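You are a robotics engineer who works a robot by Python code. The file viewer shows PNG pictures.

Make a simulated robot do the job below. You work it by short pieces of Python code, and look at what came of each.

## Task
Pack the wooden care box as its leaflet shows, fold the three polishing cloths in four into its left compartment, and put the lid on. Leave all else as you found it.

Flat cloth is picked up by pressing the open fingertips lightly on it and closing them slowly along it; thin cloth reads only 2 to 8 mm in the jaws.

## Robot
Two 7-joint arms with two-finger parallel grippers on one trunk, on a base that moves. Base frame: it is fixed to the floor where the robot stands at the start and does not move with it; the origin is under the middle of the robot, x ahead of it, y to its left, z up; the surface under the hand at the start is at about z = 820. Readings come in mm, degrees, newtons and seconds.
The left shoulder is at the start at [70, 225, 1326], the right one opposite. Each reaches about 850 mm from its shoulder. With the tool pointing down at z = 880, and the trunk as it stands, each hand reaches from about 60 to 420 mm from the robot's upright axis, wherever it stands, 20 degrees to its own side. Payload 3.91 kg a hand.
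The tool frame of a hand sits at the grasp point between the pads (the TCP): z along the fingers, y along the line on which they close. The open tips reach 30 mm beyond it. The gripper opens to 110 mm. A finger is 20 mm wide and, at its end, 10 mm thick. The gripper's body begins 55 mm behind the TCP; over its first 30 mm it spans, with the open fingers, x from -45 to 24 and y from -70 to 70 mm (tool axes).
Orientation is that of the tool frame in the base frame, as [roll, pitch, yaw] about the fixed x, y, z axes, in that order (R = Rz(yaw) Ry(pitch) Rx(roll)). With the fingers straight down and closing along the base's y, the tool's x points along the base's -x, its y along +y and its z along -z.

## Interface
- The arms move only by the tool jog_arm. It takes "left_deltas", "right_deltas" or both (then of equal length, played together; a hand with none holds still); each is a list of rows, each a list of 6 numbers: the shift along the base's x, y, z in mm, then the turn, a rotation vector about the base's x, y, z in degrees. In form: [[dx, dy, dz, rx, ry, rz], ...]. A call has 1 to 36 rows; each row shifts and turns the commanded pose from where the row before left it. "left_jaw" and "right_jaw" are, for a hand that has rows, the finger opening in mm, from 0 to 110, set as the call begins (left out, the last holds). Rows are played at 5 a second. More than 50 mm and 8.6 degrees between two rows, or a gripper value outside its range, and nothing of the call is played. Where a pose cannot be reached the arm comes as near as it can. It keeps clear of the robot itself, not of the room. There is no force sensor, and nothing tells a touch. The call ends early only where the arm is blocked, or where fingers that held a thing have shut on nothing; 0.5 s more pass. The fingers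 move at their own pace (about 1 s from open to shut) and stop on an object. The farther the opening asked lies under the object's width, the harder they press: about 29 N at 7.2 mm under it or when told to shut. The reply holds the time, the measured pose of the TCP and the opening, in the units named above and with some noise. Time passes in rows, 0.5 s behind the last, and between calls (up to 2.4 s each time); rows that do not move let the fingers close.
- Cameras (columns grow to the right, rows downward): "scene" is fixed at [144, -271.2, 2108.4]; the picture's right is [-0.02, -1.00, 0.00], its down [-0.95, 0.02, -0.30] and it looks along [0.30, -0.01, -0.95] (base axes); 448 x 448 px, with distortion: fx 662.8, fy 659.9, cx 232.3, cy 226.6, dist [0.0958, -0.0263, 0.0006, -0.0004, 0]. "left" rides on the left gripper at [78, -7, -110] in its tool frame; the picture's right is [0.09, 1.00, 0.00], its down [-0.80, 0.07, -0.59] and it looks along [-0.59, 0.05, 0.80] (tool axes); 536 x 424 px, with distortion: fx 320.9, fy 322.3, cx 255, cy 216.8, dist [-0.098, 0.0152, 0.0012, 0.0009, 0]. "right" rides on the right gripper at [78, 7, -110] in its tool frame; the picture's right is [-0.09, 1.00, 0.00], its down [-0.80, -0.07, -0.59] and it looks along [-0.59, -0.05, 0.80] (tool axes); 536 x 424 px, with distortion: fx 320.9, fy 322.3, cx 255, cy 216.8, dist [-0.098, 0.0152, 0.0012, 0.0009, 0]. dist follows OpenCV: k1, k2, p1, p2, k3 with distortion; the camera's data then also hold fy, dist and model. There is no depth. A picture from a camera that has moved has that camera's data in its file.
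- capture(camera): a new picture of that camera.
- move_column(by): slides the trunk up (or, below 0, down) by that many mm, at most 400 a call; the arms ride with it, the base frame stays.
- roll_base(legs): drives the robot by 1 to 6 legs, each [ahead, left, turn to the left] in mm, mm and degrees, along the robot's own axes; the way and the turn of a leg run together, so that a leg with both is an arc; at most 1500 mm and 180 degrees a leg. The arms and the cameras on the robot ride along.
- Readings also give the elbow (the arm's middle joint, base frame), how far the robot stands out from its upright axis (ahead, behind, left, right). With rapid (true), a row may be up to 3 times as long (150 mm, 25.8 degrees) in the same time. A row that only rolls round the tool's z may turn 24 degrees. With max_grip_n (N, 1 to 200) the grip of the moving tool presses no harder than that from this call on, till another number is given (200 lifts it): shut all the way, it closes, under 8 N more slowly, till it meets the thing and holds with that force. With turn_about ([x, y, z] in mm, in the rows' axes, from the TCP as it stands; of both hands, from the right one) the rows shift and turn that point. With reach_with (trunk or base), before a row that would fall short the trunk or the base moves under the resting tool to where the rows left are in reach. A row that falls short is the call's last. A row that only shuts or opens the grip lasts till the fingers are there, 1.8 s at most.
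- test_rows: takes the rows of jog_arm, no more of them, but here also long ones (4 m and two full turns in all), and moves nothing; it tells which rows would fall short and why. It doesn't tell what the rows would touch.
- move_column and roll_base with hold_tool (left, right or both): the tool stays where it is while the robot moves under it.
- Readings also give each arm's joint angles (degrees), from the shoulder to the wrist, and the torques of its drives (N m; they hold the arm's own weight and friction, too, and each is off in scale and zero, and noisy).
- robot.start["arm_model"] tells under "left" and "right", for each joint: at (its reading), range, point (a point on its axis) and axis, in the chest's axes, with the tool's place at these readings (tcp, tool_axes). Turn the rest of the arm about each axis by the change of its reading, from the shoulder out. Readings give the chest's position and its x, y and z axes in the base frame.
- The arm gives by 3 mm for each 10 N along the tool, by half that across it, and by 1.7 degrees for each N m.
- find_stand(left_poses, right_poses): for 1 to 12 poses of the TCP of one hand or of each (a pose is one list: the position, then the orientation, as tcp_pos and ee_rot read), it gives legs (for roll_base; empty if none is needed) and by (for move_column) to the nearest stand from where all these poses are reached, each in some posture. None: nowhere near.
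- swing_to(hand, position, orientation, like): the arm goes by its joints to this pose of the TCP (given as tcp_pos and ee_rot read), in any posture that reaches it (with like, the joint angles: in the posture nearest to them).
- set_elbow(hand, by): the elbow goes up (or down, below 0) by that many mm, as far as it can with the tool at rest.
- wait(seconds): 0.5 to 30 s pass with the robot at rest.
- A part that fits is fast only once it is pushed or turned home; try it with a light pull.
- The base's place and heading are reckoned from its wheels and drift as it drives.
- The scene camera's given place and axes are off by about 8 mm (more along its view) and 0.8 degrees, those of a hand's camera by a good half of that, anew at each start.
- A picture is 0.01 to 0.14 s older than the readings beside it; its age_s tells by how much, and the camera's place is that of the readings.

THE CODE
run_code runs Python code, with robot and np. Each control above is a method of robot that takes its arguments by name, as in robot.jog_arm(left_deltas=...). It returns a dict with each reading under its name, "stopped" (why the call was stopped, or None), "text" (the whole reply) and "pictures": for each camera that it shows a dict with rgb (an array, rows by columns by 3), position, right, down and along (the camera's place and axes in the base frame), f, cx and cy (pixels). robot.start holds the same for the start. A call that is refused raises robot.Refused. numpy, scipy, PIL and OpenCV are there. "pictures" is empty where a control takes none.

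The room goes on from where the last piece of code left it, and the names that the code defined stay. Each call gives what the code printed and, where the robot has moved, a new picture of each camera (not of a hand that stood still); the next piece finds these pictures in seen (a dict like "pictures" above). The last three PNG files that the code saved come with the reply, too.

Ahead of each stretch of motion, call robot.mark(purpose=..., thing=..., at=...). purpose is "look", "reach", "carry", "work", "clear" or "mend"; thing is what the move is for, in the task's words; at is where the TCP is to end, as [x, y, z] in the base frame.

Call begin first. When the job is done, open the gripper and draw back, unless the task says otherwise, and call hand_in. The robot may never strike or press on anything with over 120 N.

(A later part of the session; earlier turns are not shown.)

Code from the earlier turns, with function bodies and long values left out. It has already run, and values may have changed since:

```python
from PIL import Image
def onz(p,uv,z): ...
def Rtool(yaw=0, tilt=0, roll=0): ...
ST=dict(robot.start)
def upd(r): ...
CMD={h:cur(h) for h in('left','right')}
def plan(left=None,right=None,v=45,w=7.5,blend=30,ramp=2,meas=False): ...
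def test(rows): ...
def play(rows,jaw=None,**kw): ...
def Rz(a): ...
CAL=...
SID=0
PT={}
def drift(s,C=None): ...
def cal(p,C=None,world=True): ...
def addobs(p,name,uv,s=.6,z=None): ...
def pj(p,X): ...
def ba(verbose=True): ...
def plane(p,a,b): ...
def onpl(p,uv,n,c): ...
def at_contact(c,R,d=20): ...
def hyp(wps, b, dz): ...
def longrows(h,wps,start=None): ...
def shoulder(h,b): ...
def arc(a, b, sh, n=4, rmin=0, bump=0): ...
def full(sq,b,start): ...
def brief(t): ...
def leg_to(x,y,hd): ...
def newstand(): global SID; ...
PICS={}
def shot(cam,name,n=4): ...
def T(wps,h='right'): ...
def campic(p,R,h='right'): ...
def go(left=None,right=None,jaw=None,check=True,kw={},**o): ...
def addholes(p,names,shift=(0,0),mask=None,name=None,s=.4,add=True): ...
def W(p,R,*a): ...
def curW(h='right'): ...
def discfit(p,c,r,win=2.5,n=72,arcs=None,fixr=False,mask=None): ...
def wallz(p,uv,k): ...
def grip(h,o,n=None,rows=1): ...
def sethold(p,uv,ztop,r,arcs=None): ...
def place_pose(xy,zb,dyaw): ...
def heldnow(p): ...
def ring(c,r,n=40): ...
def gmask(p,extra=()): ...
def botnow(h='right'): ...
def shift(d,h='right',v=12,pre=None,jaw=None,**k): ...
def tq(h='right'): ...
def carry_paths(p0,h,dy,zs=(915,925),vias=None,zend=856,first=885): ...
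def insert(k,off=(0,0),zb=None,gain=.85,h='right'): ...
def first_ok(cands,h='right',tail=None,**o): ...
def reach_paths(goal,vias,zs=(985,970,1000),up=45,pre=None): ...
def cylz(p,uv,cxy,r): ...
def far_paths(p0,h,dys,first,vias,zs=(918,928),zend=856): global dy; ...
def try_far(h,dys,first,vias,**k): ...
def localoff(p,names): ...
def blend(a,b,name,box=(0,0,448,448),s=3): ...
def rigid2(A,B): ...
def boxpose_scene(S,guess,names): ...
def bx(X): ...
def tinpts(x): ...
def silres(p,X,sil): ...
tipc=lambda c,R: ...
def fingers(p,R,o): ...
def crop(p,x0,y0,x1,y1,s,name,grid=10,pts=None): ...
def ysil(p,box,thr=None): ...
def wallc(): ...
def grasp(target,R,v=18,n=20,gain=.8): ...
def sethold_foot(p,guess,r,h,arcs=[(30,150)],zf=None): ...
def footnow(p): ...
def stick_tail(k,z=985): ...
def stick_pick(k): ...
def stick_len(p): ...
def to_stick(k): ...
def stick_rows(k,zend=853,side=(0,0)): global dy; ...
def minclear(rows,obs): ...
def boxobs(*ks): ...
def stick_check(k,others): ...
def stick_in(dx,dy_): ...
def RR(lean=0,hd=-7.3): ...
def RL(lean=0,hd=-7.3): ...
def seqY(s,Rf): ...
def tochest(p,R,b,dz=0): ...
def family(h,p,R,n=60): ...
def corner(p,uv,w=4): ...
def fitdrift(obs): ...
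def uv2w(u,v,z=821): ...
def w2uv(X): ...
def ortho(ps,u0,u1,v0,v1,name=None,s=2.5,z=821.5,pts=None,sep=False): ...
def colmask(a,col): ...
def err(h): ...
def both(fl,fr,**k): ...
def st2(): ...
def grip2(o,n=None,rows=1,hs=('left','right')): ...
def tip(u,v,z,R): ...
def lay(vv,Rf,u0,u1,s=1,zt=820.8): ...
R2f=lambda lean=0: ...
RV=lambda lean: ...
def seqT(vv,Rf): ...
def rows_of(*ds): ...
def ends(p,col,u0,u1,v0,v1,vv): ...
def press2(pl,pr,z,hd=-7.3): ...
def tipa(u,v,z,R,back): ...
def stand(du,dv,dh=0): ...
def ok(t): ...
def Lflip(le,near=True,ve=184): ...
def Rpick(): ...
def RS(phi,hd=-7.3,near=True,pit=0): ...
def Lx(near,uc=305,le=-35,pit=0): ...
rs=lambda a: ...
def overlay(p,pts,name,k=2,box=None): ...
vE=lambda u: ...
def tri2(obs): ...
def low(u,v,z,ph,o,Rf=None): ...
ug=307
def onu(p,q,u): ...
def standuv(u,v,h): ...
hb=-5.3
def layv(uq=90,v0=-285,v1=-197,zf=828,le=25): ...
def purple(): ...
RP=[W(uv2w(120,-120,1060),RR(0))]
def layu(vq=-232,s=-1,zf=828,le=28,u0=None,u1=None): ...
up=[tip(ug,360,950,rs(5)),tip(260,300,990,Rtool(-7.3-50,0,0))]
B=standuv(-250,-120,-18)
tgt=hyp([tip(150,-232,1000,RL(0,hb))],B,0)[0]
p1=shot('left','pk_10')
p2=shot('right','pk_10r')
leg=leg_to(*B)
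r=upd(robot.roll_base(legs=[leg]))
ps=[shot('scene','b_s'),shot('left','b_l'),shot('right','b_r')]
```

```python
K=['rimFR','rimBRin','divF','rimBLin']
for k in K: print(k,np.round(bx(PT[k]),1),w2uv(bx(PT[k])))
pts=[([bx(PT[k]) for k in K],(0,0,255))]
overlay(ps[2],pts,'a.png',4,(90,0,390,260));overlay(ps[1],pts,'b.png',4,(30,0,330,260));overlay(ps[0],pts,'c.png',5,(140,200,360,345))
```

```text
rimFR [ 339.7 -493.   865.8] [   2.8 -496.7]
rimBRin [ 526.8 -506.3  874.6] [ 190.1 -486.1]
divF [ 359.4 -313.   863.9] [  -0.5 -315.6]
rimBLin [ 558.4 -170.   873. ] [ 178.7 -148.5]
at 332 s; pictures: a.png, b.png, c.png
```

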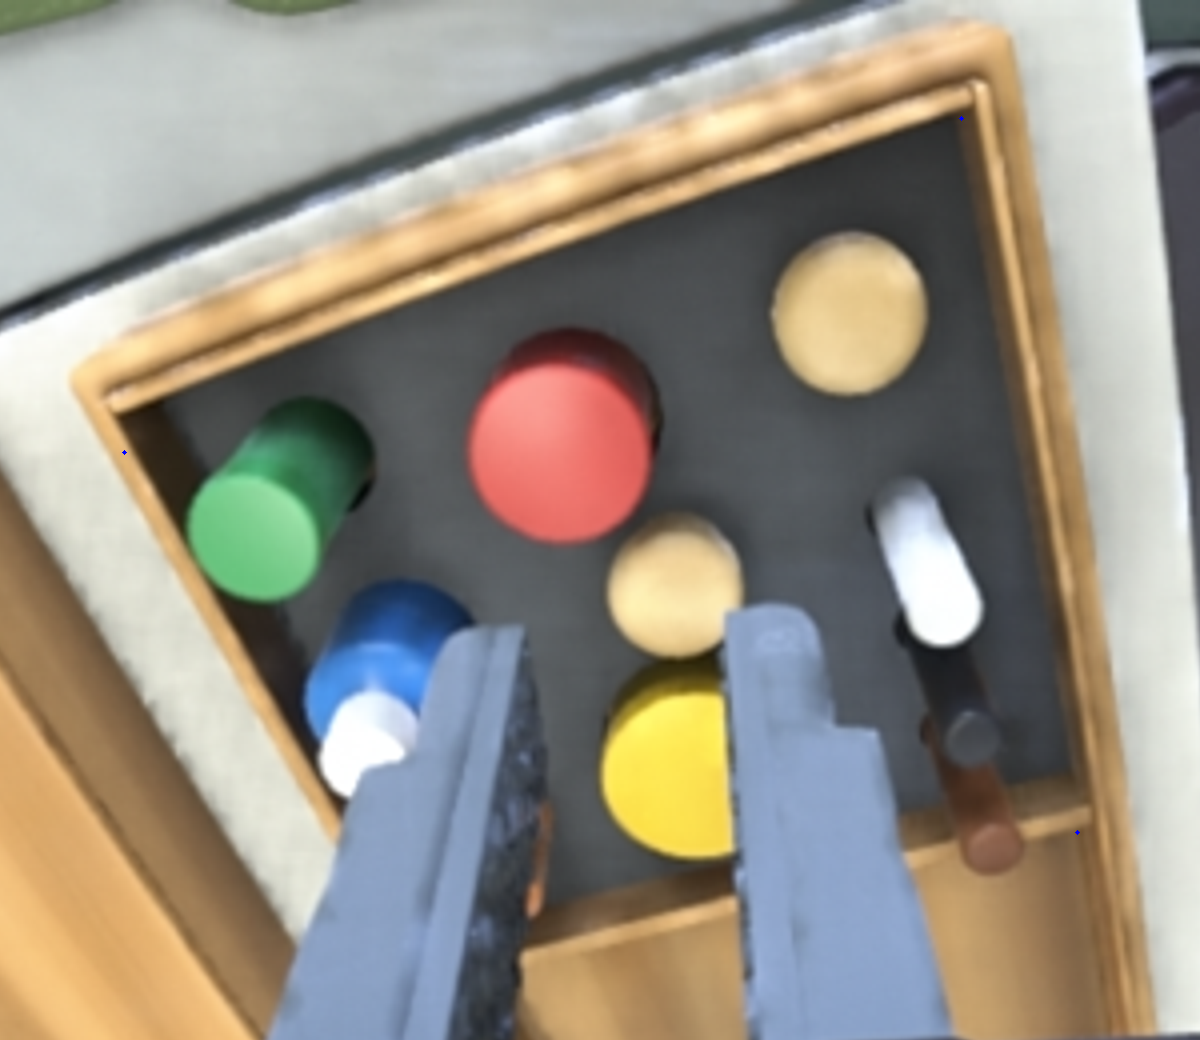

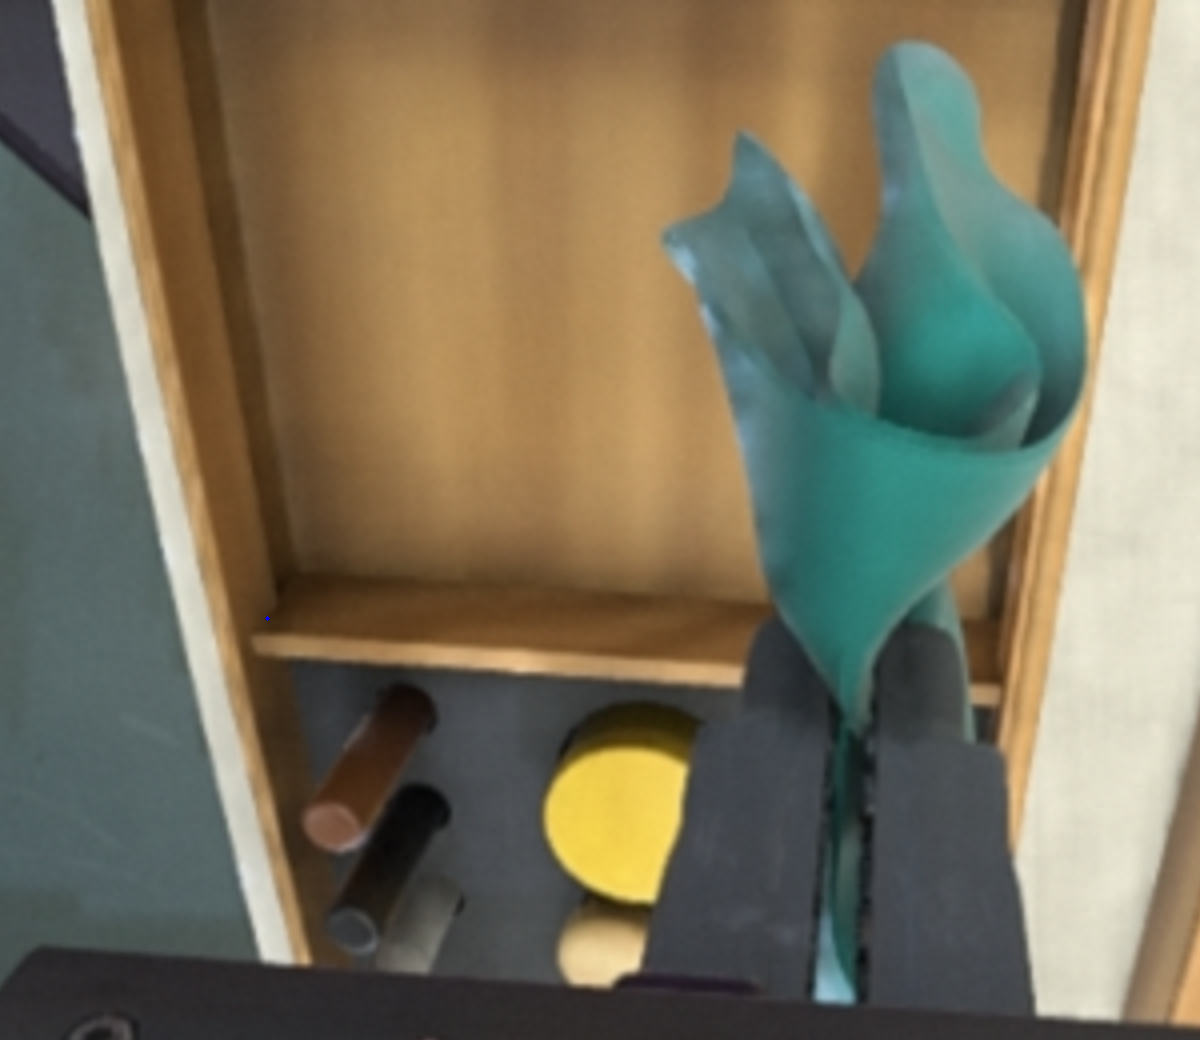

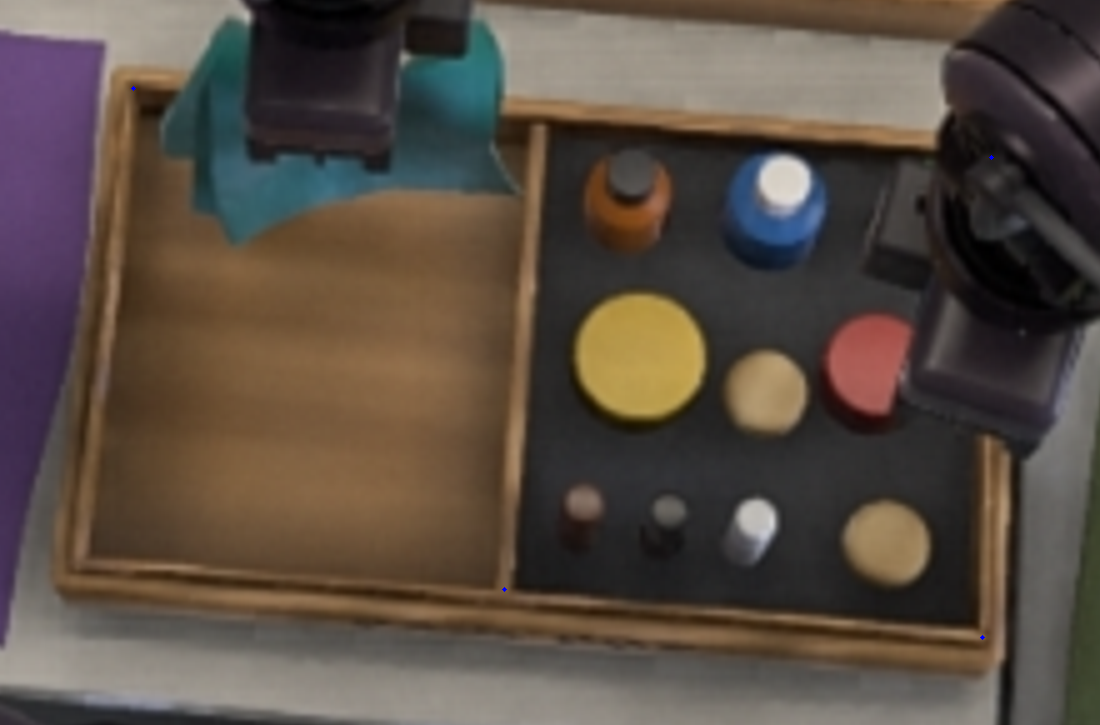

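```python
print(CAL['d2'],CAL['d3'])
fitdrift([(ps[2],(117.75,102.5),bx(PT['rimBRin'])),(ps[2],(361.75,203.3),bx(PT['divF'])),(ps[1],(92.5,160.75),bx(PT['divF']))])
st2()
c=cal(ps[0])
for nm,q,z in (('BL',(140+134/5-.5,200+89/5-.5),873),('FL',(140+88/5-.5,200+560/5-.5),873),('divB',(140+533/5-.5,200+124/5-.5),864),('divF',(140+498/5-.5,200+590/5-.5),864)):
    print(nm,w2uv(onz(c,q,z)))
print('cloth in scene',[w2uv(onz(c,(140+x/5,200+y/5),z)).tolist() for x,y,z in ((162,145,915),(235,243,915),(520,192,915),(500,40,1010),(215,30,1010))])
```

```text
[ 1.7 -0.7 -0.1] [ 1.7 -0.7 -0.1]
drift [6.03, 5.84, -0.01] res [1.4, -1.6, 0.2, 2.2, -1.6, -0.5]
left uv [ 148.2 -238. ] z 1030.0 err [0. 0. 0.] open 3.7 tq [15.19, 2.5, 7.45, -1.49, 0.02, -0.06]
right uv [  79.6 -461.2] z 1039.1 err [0. 0. 0.] open 21.9 tq [11.46, -3.12, 6.42, 0.13, -0.16, 0.11]
BL [ 178.4 -148.6]
FL [  -9.1 -158.8]
divB [ 185.7 -306.3]
divF [  -0.9 -313.3]
cloth in scene [[143.2265057731956, -168.65515912269564], [108.20714882330306, -201.2541475625559], [140.9192333880025, -305.29631633510166], [167.65061733678812, -291.9598382067311], [159.2314232072352, -191.75253515991085]]
at 332 s; pictures: none, as the robot has not moved
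```

```python
rl=lambda a:RL(a,hb)
vq=lambda u:-235+7*(u+5)/187
L=[tip(50,vq(50),992,rl(0))+(30,25),tip(42,vq(42),936,rl(0))+(20,10),tip(66,vq(66),908,rl(8))+(14,15),tip(104,vq(104),876,rl(17))+(14,15),tip(138,vq(138),848,rl(24))+(12,)]
go(left=L)
st2()
ps=[shot('scene','c_s'),shot('left','c_l')]
Image.fromarray(ps[1]['rgb']).resize((1072,848),Image.BICUBIC).save('a.png')
Image.fromarray(ps[0]['rgb']).crop((140,180,360,345)).resize((1100,825),Image.BICUBIC).save('b.png')
```

```text
left uv [ 150.3 -228.9] z 875.0 err [ 0.1  0.3 -0.4] open 3.7 tq [16.75, 0.3, 6.31, -0.13, 0.03, 0.4]
right uv [  79.6 -460.7] z 1039.2 err [0.1 0.4 0.1] open 21.9 tq [11.48, -2.55, 6.12, -0.21, -0.11, 0.06]
at 336 s; pictures: scene, left, a.png, b.png
```

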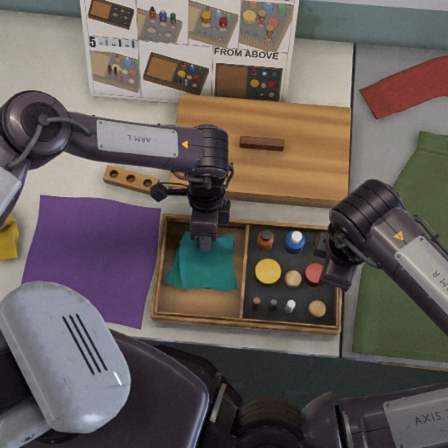

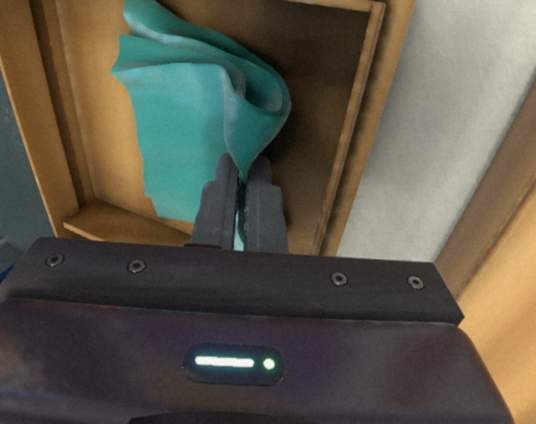

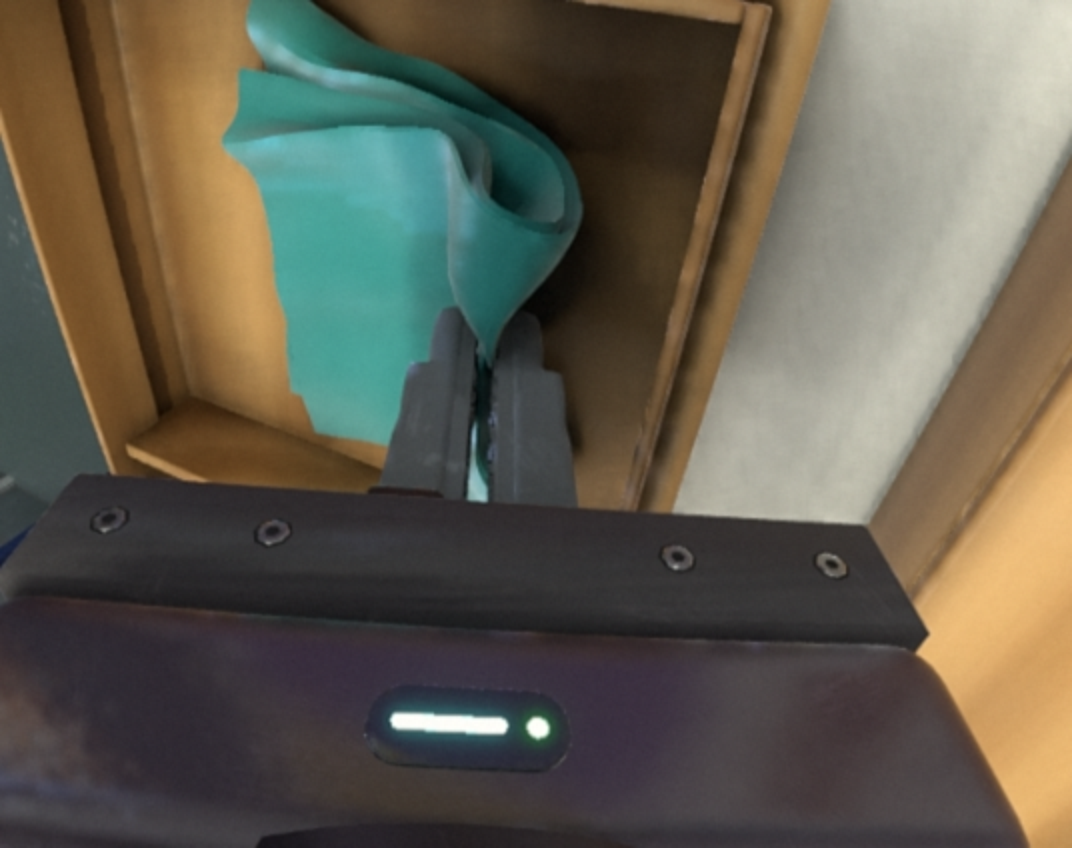

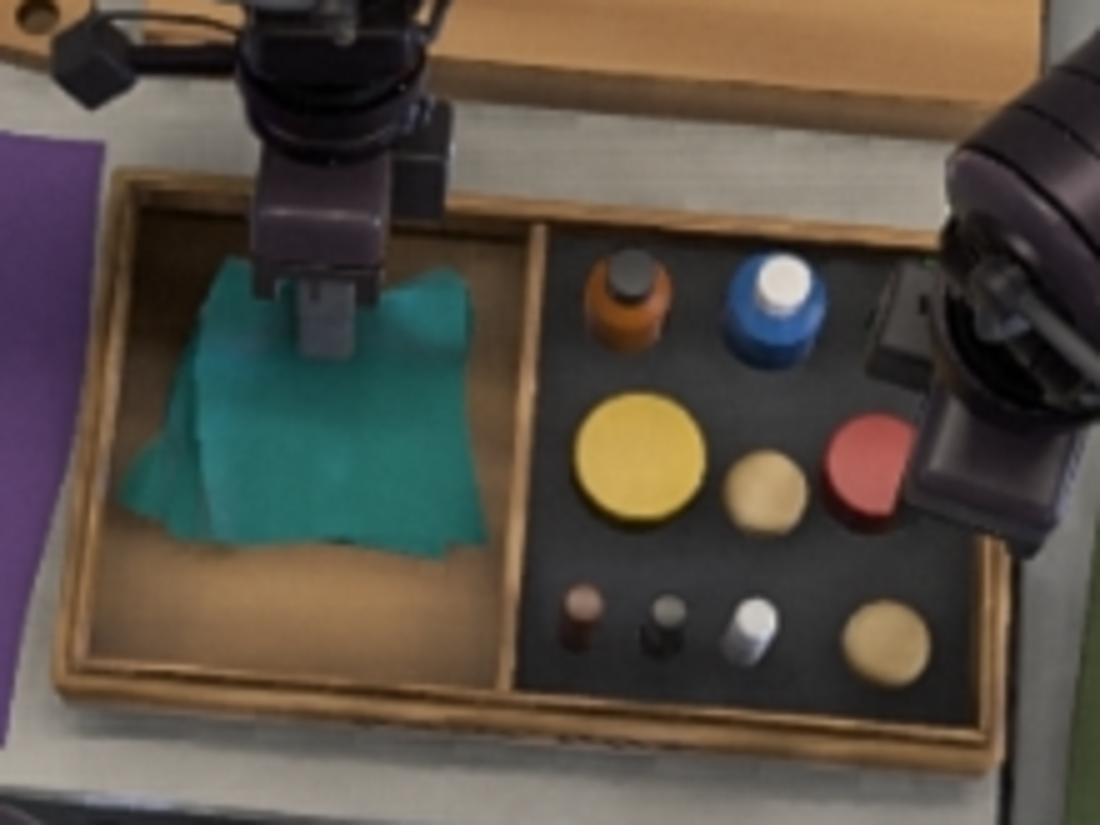

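```python
robot.mark(purpose='clear',thing='teal polishing cloth',at=np.round(uv2w(165,-228,930)).tolist())
grip('left',20)
go(left=[tip(150,-229,866,rl(24))+(12,8),tip(160,-228,905,rl(18))+(22,)],ramp=1)
robot.mark(purpose='reach',thing='purple polishing cloth',at=np.round(uv2w(88,-3,950)).tolist())
both([tip(140,-150,965,rl(6)),tip(95,93,950,RL(0)),tip(88,93,920,RL(0))],[tip(84,-330,1005,RR(0,-12)),tip(88,-120,975,RR(0)),tip(88,-99,920,RR(0))],jaw={'left':48,'right':48},v=40,blend=40)
st2()
ps=[shot('scene','p_s'),shot('left','p_l'),shot('right','p_r')]
ortho(ps,-70,250,-170,170,'o.png',s=1.6,sep=True)
Image.fromarray(ps[0]['rgb']).crop((140,180,360,345)).resize((1100,825),Image.BICUBIC).save('b.png')
```

```text
left uv [88.  95.5] z 949.7 err [ 0.3  2.5 -0.3] open 47.6 tq [7.78, -0.05, 5.53, 2.31, -0.06, 0.04]
right uv [ 87.6 -96.6] z 950.6 err [-0.1  2.4  0.6] open 47.8 tq [13.9, 1.13, 6.67, 0.28, -0.08, -0.03]
at 341 s; pictures: scene, right, left, o.png, b.png
```

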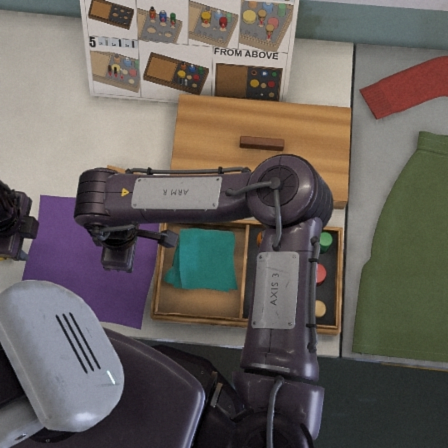

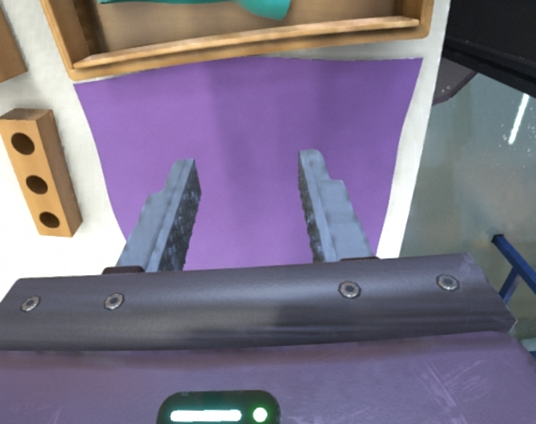

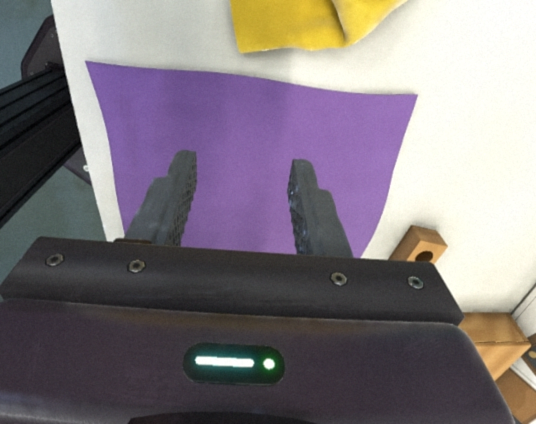

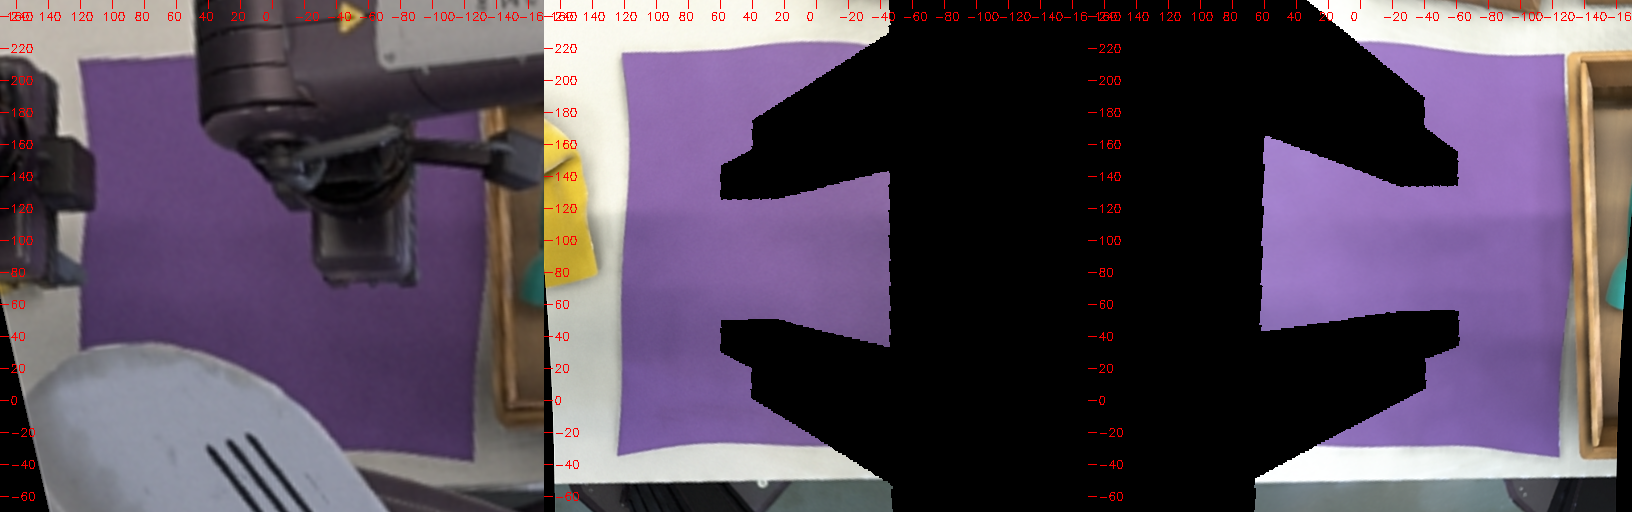

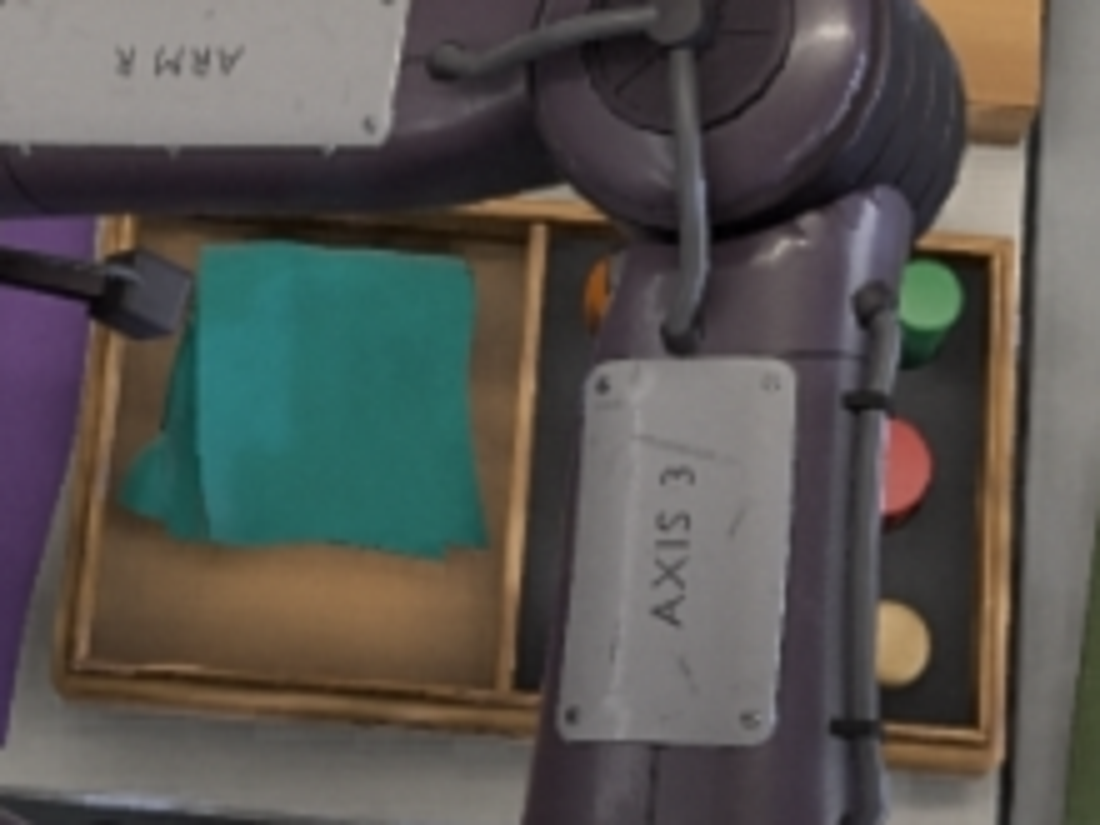

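```python
vl3,vr3=93,-100
el=ends(ps[1],'purple',-70,250,-170,170,112);er=ends(ps[2],'purple',-70,250,-170,170,-118)
el2=ends(ps[1],'purple',-70,250,-170,170,vl3);er2=ends(ps[2],'purple',-70,250,-170,170,vr3);print(el,el2,er,er2)
ul,ur=(el[2]+el2[2])/2,(er[2]+er2[2])/2
assert abs(ul-93)<6 and abs(ur-93)<6
hd3=-7.3-np.degrees(np.arctan2(ul-ur,vl3-vr3));print(ul,ur,hd3)
robot.mark(purpose='reach',thing='purple polishing cloth: pinch along its midline',at=np.round(uv2w(ul,-3,850)).tolist())
press2((ul,vl3),(ur,vr3),849.3,hd3);st2()
```

```text
(np.float64(-32.40000000000401), np.float64(217.19999999999953), np.float64(92.39999999999776)) (np.float64(-29.200000000003968), np.float64(217.19999999999953), np.float64(93.99999999999778)) (np.float64(-34.80000000000405), np.float64(215.5999999999995), np.float64(90.39999999999773)) (np.float64(-32.40000000000401), np.float64(215.1999999999995), np.float64(91.39999999999775))
93.19999999999777 90.89999999999773 -7.982767124632057
left uv [93.3 92.9] z 851.5 err [0.4 2.3 2.2] open 47.6 tq [5.99, 1.58, 3.75, 2.06, 0.09, 0.13]
right uv [  91.5 -100. ] z 851.4 err [0.5 2.3 2.1] open 47.8 tq [12.52, -2.66, 5.31, 0.63, 0.17, 0.04]
at 343 s; pictures: scene, right, left
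```

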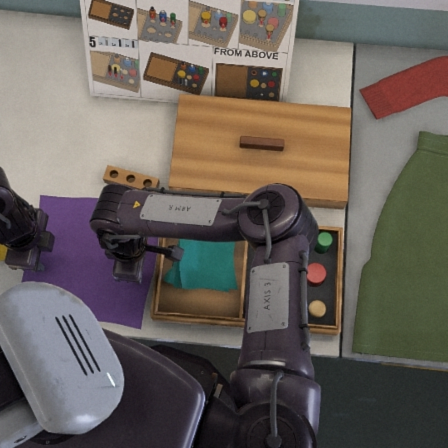

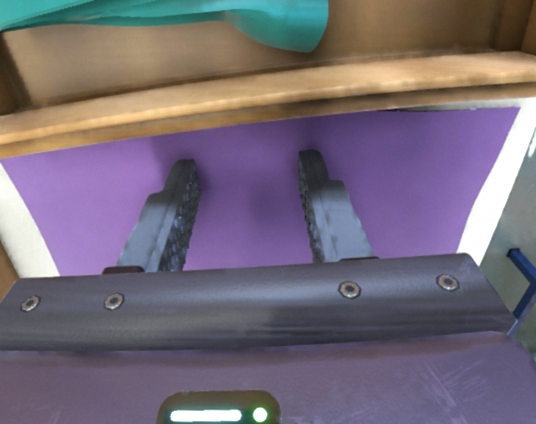

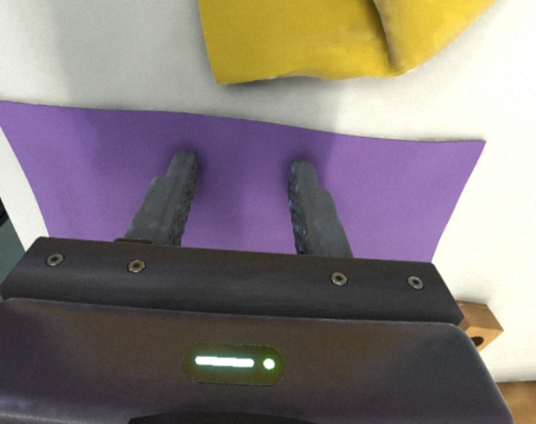

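```python
grip2(0,7.9);print(ST['left_opening'],ST['right_opening'],ST['time_s'])
if max(ST['left_opening'],ST['right_opening'])>5: grip2(0,7.9);print(ST['left_opening'],ST['right_opening'],ST['time_s'])
ps=[shot('scene','p2_s'),shot('left','p2_l'),shot('right','p2_r')]
ortho(ps,-70,250,-170,170,'o.png',s=1.6,sep=True)
for vv in (112,93,70): print('L',vv,np.round(ends(ps[1],'purple',-70,250,-170,170,vv),1))
for vv in (-112,-100,-75): print('R',vv,np.round(ends(ps[2],'purple',-70,250,-170,170,vv),1))
st2()
```

```text
3.2 2.8 346.9
L 112 [ -6.4 195.6  94.6]
L 93 [ -4.4 195.6  95.6]
L 70 [ -3.6 196.4  96.4]
R -112 [-18.8 189.2  85.2]
R -100 [-16.8 189.6  86.4]
R -75 [-12.4 191.2  89.4]
left uv [92.9 92.3] z 851.5 err [-0.1  1.8  2.2] open 3.2 tq [6.85, 2.74, 4.11, 1.47, 0.04, -0.06]
right uv [ 91.7 -99.7] z 851.6 err [0.8 2.6 2.3] open 2.8 tq [12.49, -1.84, 4.67, 0.66, -0.35, 0.08]
at 347 s; pictures: scene, right, left, o.png
```

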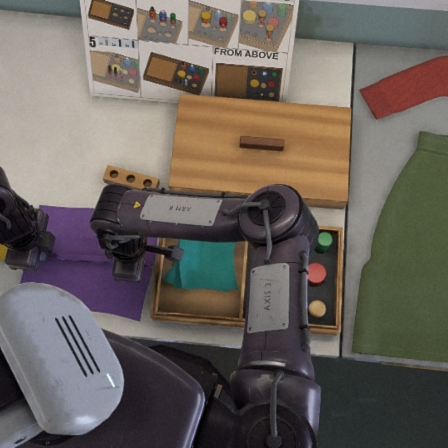

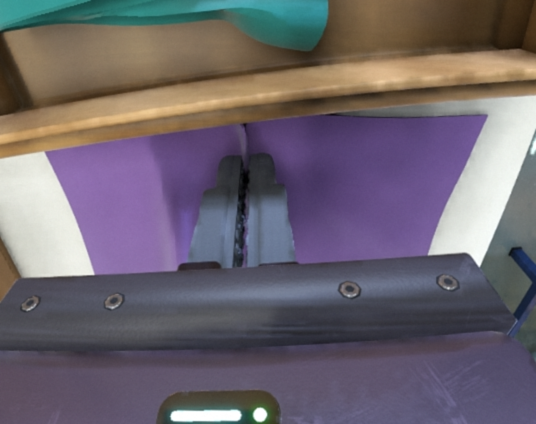

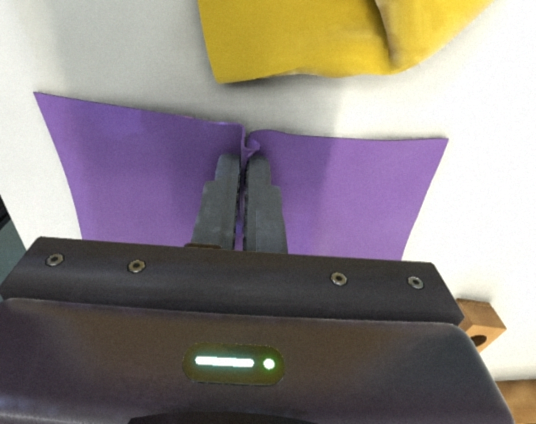

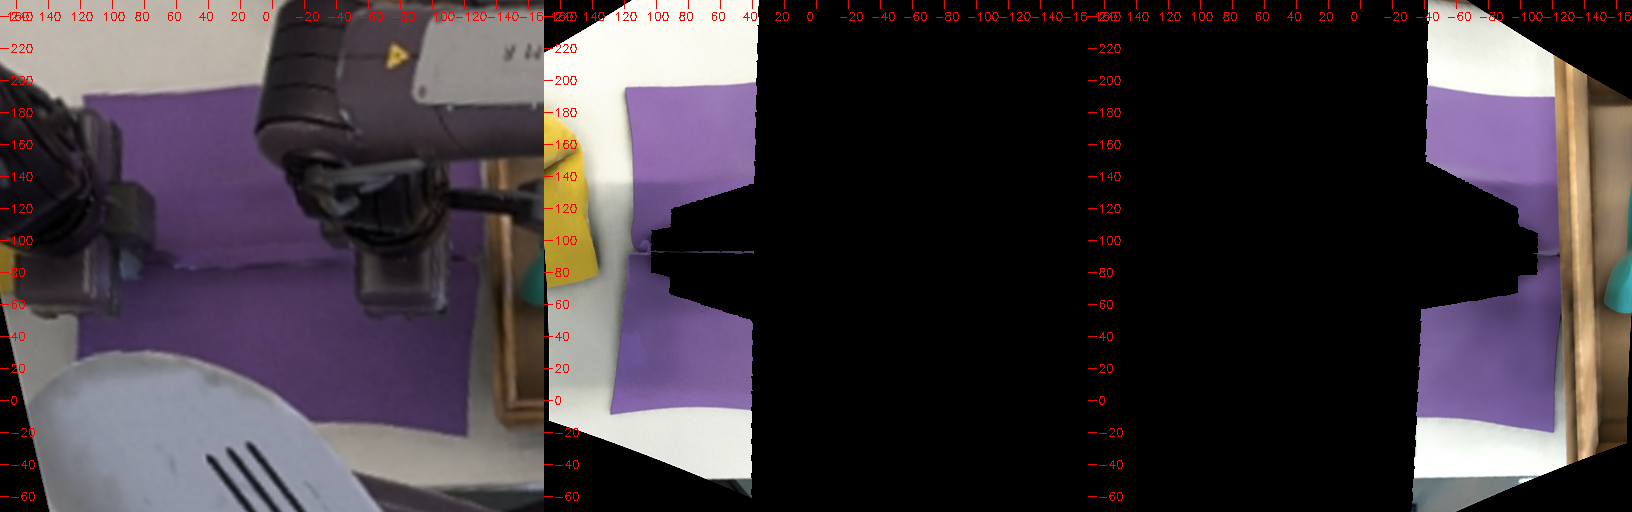

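```python
A=standuv(-215,234,-7.3)
b0=np.array(ST['robot x, y, heading'])
def toA(w): return hyp([w],A,0)[0]
vl4,vr4=397,204
tl,tr=toA(tip(400,vl4,990,RL(0))),toA(tip(400,vr4,990,RR(0)))
print(w2uv(tl[0]),w2uv(tr[0]))
robot.mark(purpose='work',thing='purple polishing cloth: first fold',at=np.round(uv2w(93,-3,1000)).tolist())
both([tip(ul,vl3-2,880,RL(0,hd3))+(14,),tip(ul,vl3-2,975,RL(0,hd3))+(20,)],[tip(ur,vr3-2,880,RR(0,hd3))+(14,),tip(ur,vr3-2,975,RR(0,hd3))+(20,)],kw=dict(max_grip_n=20))
st2()
ps=[shot('scene','p3_s'),shot('left','p3_l'),shot('right','p3_r')]
Image.fromarray(np.hstack([ps[1]['rgb'],ps[2]['rgb']])).resize((1608,636),Image.BICUBIC).save('a.png')
```

```text
[374.3 -94.8] [ 336.2 -284. ]
left uv [93.8 91.1] z 1004.4 err [ 0.6  0.  -0.6] open 2.5 tq [6.71, 0.01, 5.92, 1.71, 0.04, 0.06]
right uv [ 91.3 -99.3] z 1005.4 err [0.7 2.7 0.4] open 2.3 tq [13.41, 1.38, 6.59, -0.7, -0.15, 0.06]
at 351 s; pictures: scene, right, left, a.png
```

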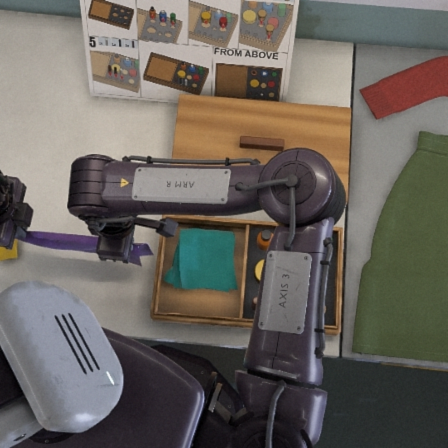

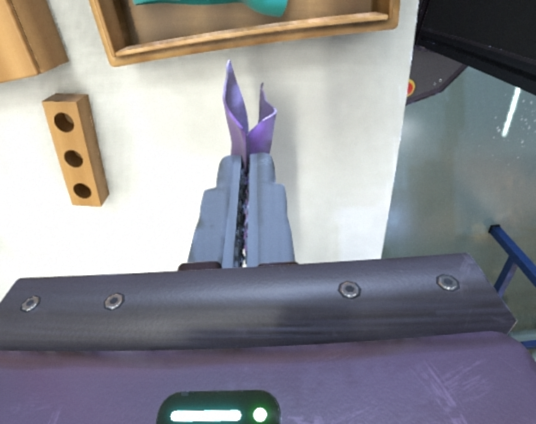

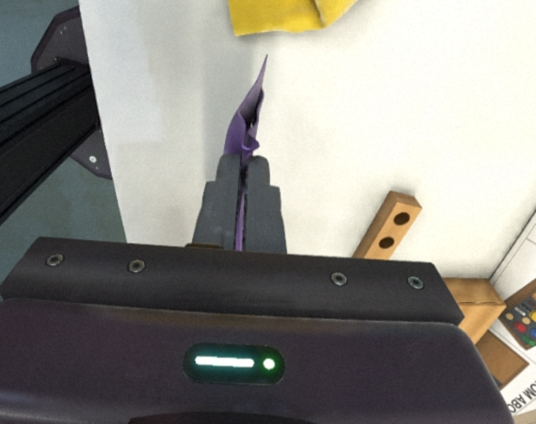

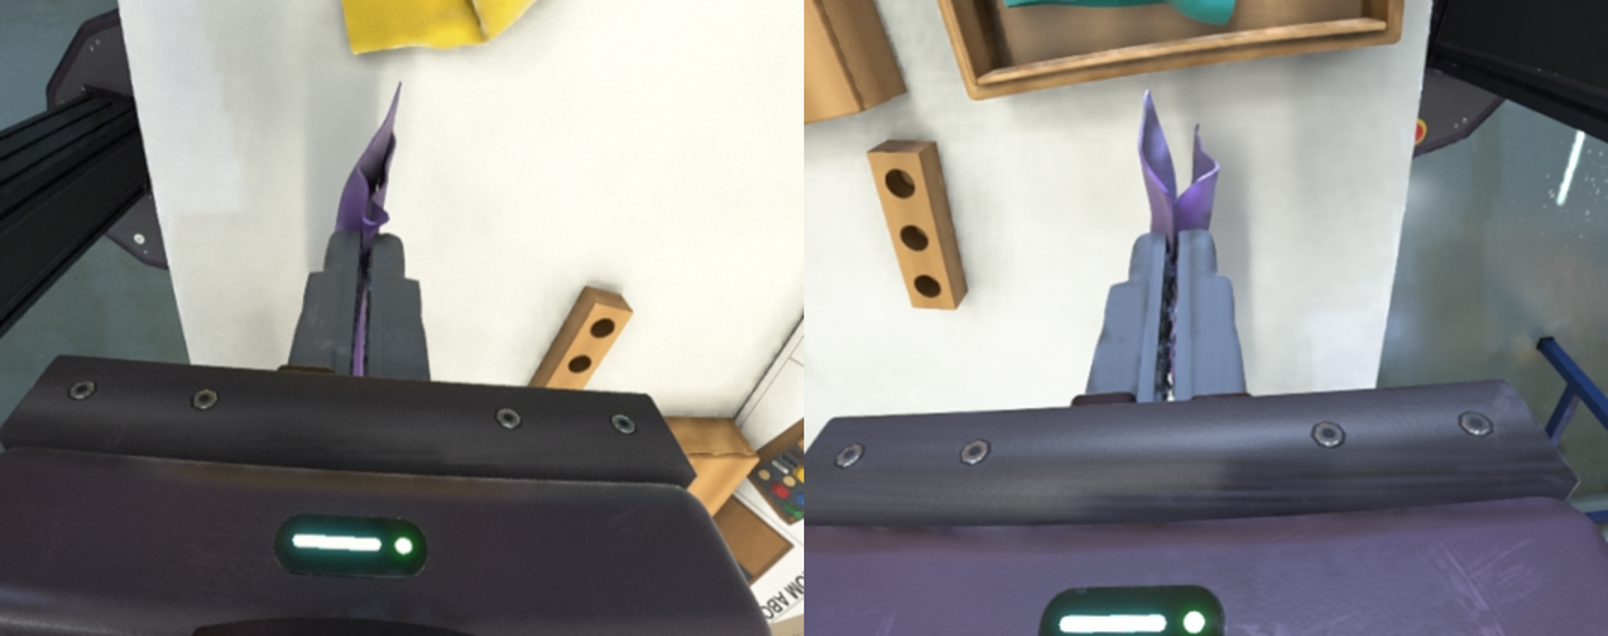

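```python
def leg_true(x,y,hd):
    Rd,td=drift(SID);q=Rd.T@(np.array([x,y,0.])-td);return leg_to(q[0],q[1],hd-CAL['d%d'%SID][2])
robot.mark(purpose='carry',thing='purple polishing cloth to the free place at the left edge',at=np.round(uv2w(400,300,965)).tolist())
leg=leg_true(*A);print(leg)
r=upd(robot.roll_base(legs=[leg]));newstand();print(r['stopped'],ST['robot x, y, heading'],SID);st2()
ps=[shot('scene','p4_s'),shot('left','p4_l'),shot('right','p4_r')]
ortho(ps[1:],-70,450,0,460,'o.png',s=1.6,sep=True)
```

```text
[-1.5, 357.5, 11.4]
None [205.2, 254.1, -6.7] 4
left uv [ 74.8 515.3] z 1004.9 err [0. 0. 0.] open 2.5 tq [6.98, -0.54, 5.85, 1.22, -0.05, 0.08]
right uv [112.  328.1] z 1005.7 err [0. 0. 0.] open 2.3 tq [13.47, 2.17, 6.65, -0.52, -0.15, -0.01]
at 354 s; pictures: scene, right, left, o.png
```

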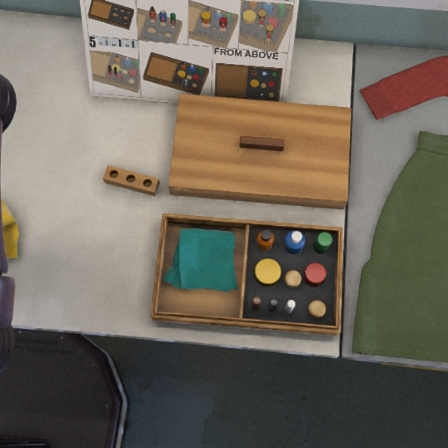

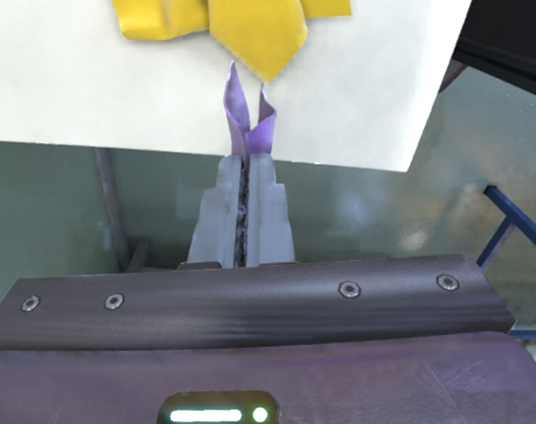

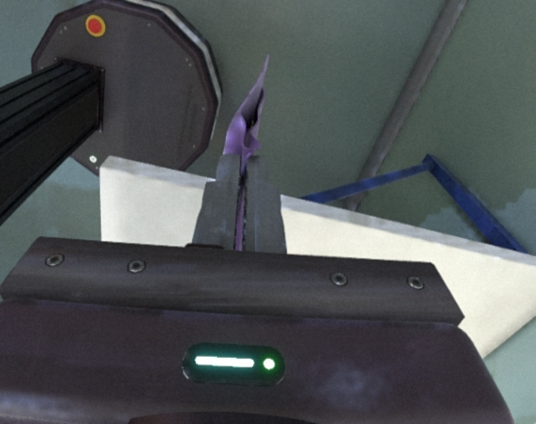

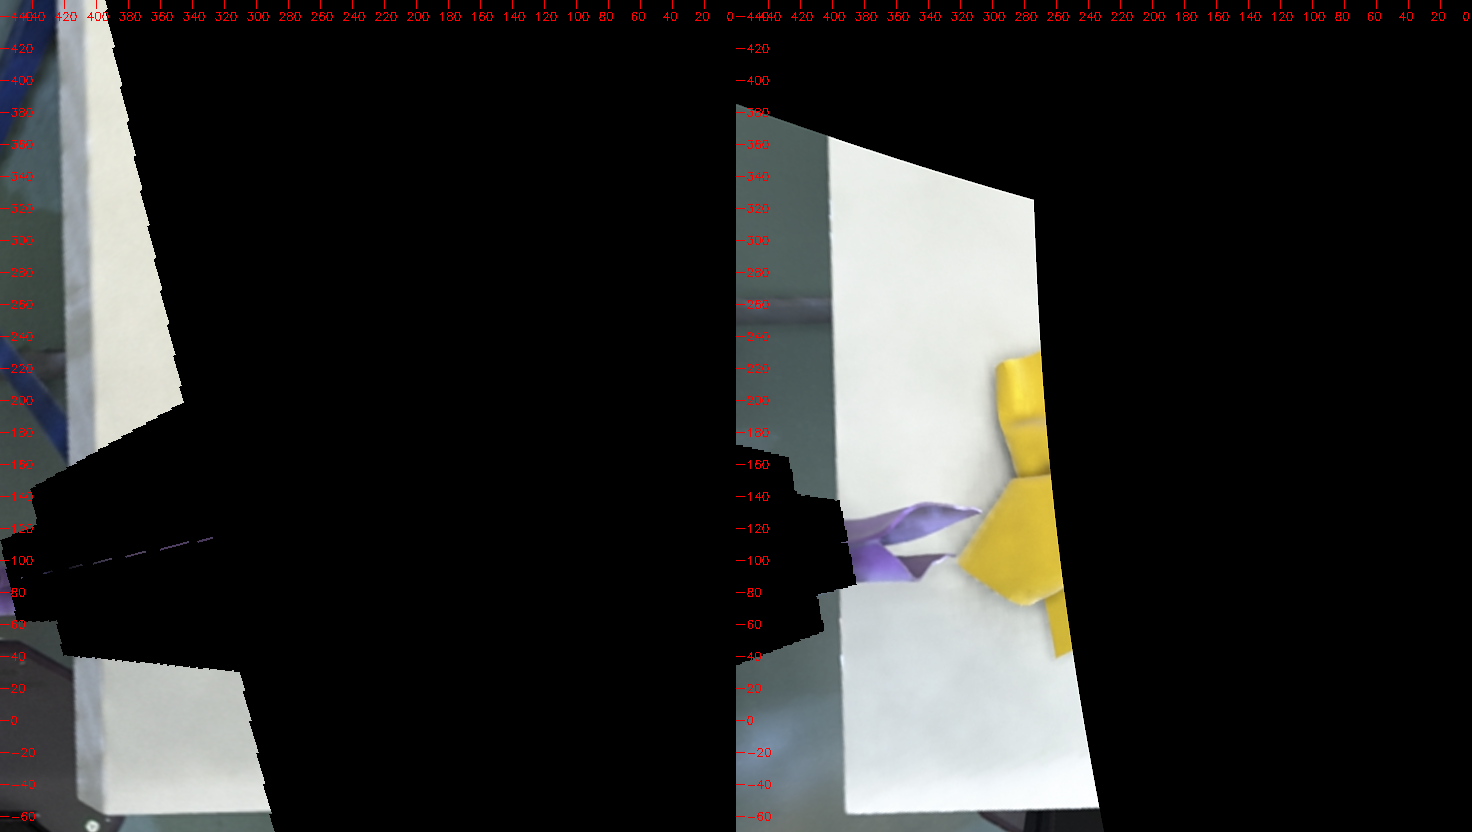

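```python
CAL['d4']=np.array([3.0,-1.0,-0.1])
def edge_in(p,us):
    a,u_,v_=ortho([p],min(us)-1,max(us)+1,370,430,s=5,z=820.8);g=a.astype(float).mean(2);o=[]
    for u in us:
        i=np.argmin(abs(u_-u));row=g[max(i-8,0):i+8].mean(0);d=np.diff(row);j=np.argmax(d);o.append(round(v_[j]-.1,1))
    return o
print('now',edge_in(ps[2],[0,160,230,300,350]),'before',edge_in(PICS['fl_2'],[245]),edge_in(PICS['fl_3'],[235,245]),edge_in(PICS['fl_4'],[235,390,410]))
st2()
```

```text
now [np.float64(386.1), np.float64(419.7), np.float64(391.9), np.float64(393.7), np.float64(394.5)] before [np.float64(393.1)] [np.float64(391.3), np.float64(391.7)] [np.float64(391.9), np.float64(395.1), np.float64(395.5)]
left uv [ 73.1 507.7] z 1004.9 err [0. 0. 0.] open 2.5 tq [6.98, -0.54, 5.85, 1.22, -0.05, 0.08]
right uv [110.  320.5] z 1005.7 err [0. 0. 0.] open 2.3 tq [13.47, 2.17, 6.65, -0.52, -0.15, -0.01]
at 354 s; pictures: none, as the robot has not moved
```

```python
sep=np.linalg.norm(CMD['left'][0]-CMD['right'][0]);print(sep)
vl4=391;vr4=vl4-sep
def pair(u,vc,z,hd):
    d=(Rz(hd)@[0,1,0]);c=uv2w(u,vc,z+30)
    return W(c+d*sep/2,RL(0,hd)),W(c-d*sep/2,RR(0,hd))
hd0=np.degrees(np.arctan2(*(lambda d:(-d[0],d[1]))(curW('left')[0]-curW('right')[0])));print(hd0)
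vc=(vl4+vr4)/2
ws=[pair(200,365,978,hd0*.6-7.3*.4),pair(320,315,972,hd0*.2-7.3*.8),pair(400,vc,945,-7.3)]
Lw=[w[0]+(38,40) for w in ws[:2]]+[ws[2][0]+(25,5)];Rw=[w[1]+(38,40) for w in ws[:2]]+[ws[2][1]+(25,5)]
rows=plan(Lw,Rw)
dl=np.cumsum(rows['left'][:,:3],0)+CMD['left'][0];dr=np.cumsum(rows['right'][:,:3],0)+CMD['right'][0]
print(np.round(np.linalg.norm(dl-dr,axis=1),1),test(rows))
```

```text
190.85180114423858
3.8358913371688397
[190.9 190.9 191.1 191.2 191.3 191.4 191.5 191.3 191.  191.  190.9 190.9 190.9] every row is in reach
at 354 s; pictures: scene
```

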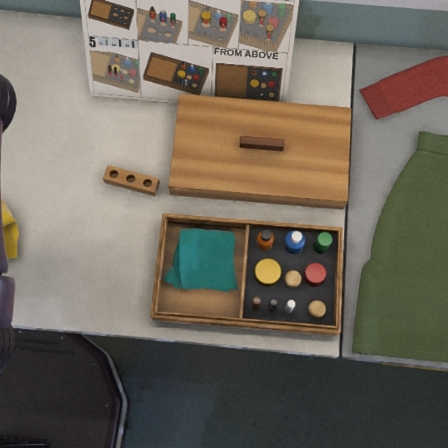

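```python
play(rows)
robot.mark(purpose='work',thing='purple polishing cloth: lay down the first fold',at=np.round(uv2w(270,vc,860)).tolist())
both([tip(396,vl4,930,RL(0))]+lay(vl4,RL,400,270,-1),[tip(396,vr4,930,RR(0))]+lay(vr4,RR,400,270,-1),v=18,blend=25)
st2()
ps=[shot('scene','p5_s'),shot('left','p5_l'),shot('right','p5_r')]
ortho(ps[1:],200,420,140,460,'o.png',s=2.2,sep=True)
```

```text
left uv [254.9 390. ] z 860.3 err [-0.2 -1.   0.5] open 2.5 tq [14.22, 1.6, 6.38, 2.5, 0.6, -0.27]
right uv [254.5 198.6] z 859.5 err [-0.7 -1.4 -0.3] open 2.3 tq [15.08, -0.86, 5.65, 0.78, 0.14, -0.39]
at 362 s; pictures: scene, right, left, o.png
```

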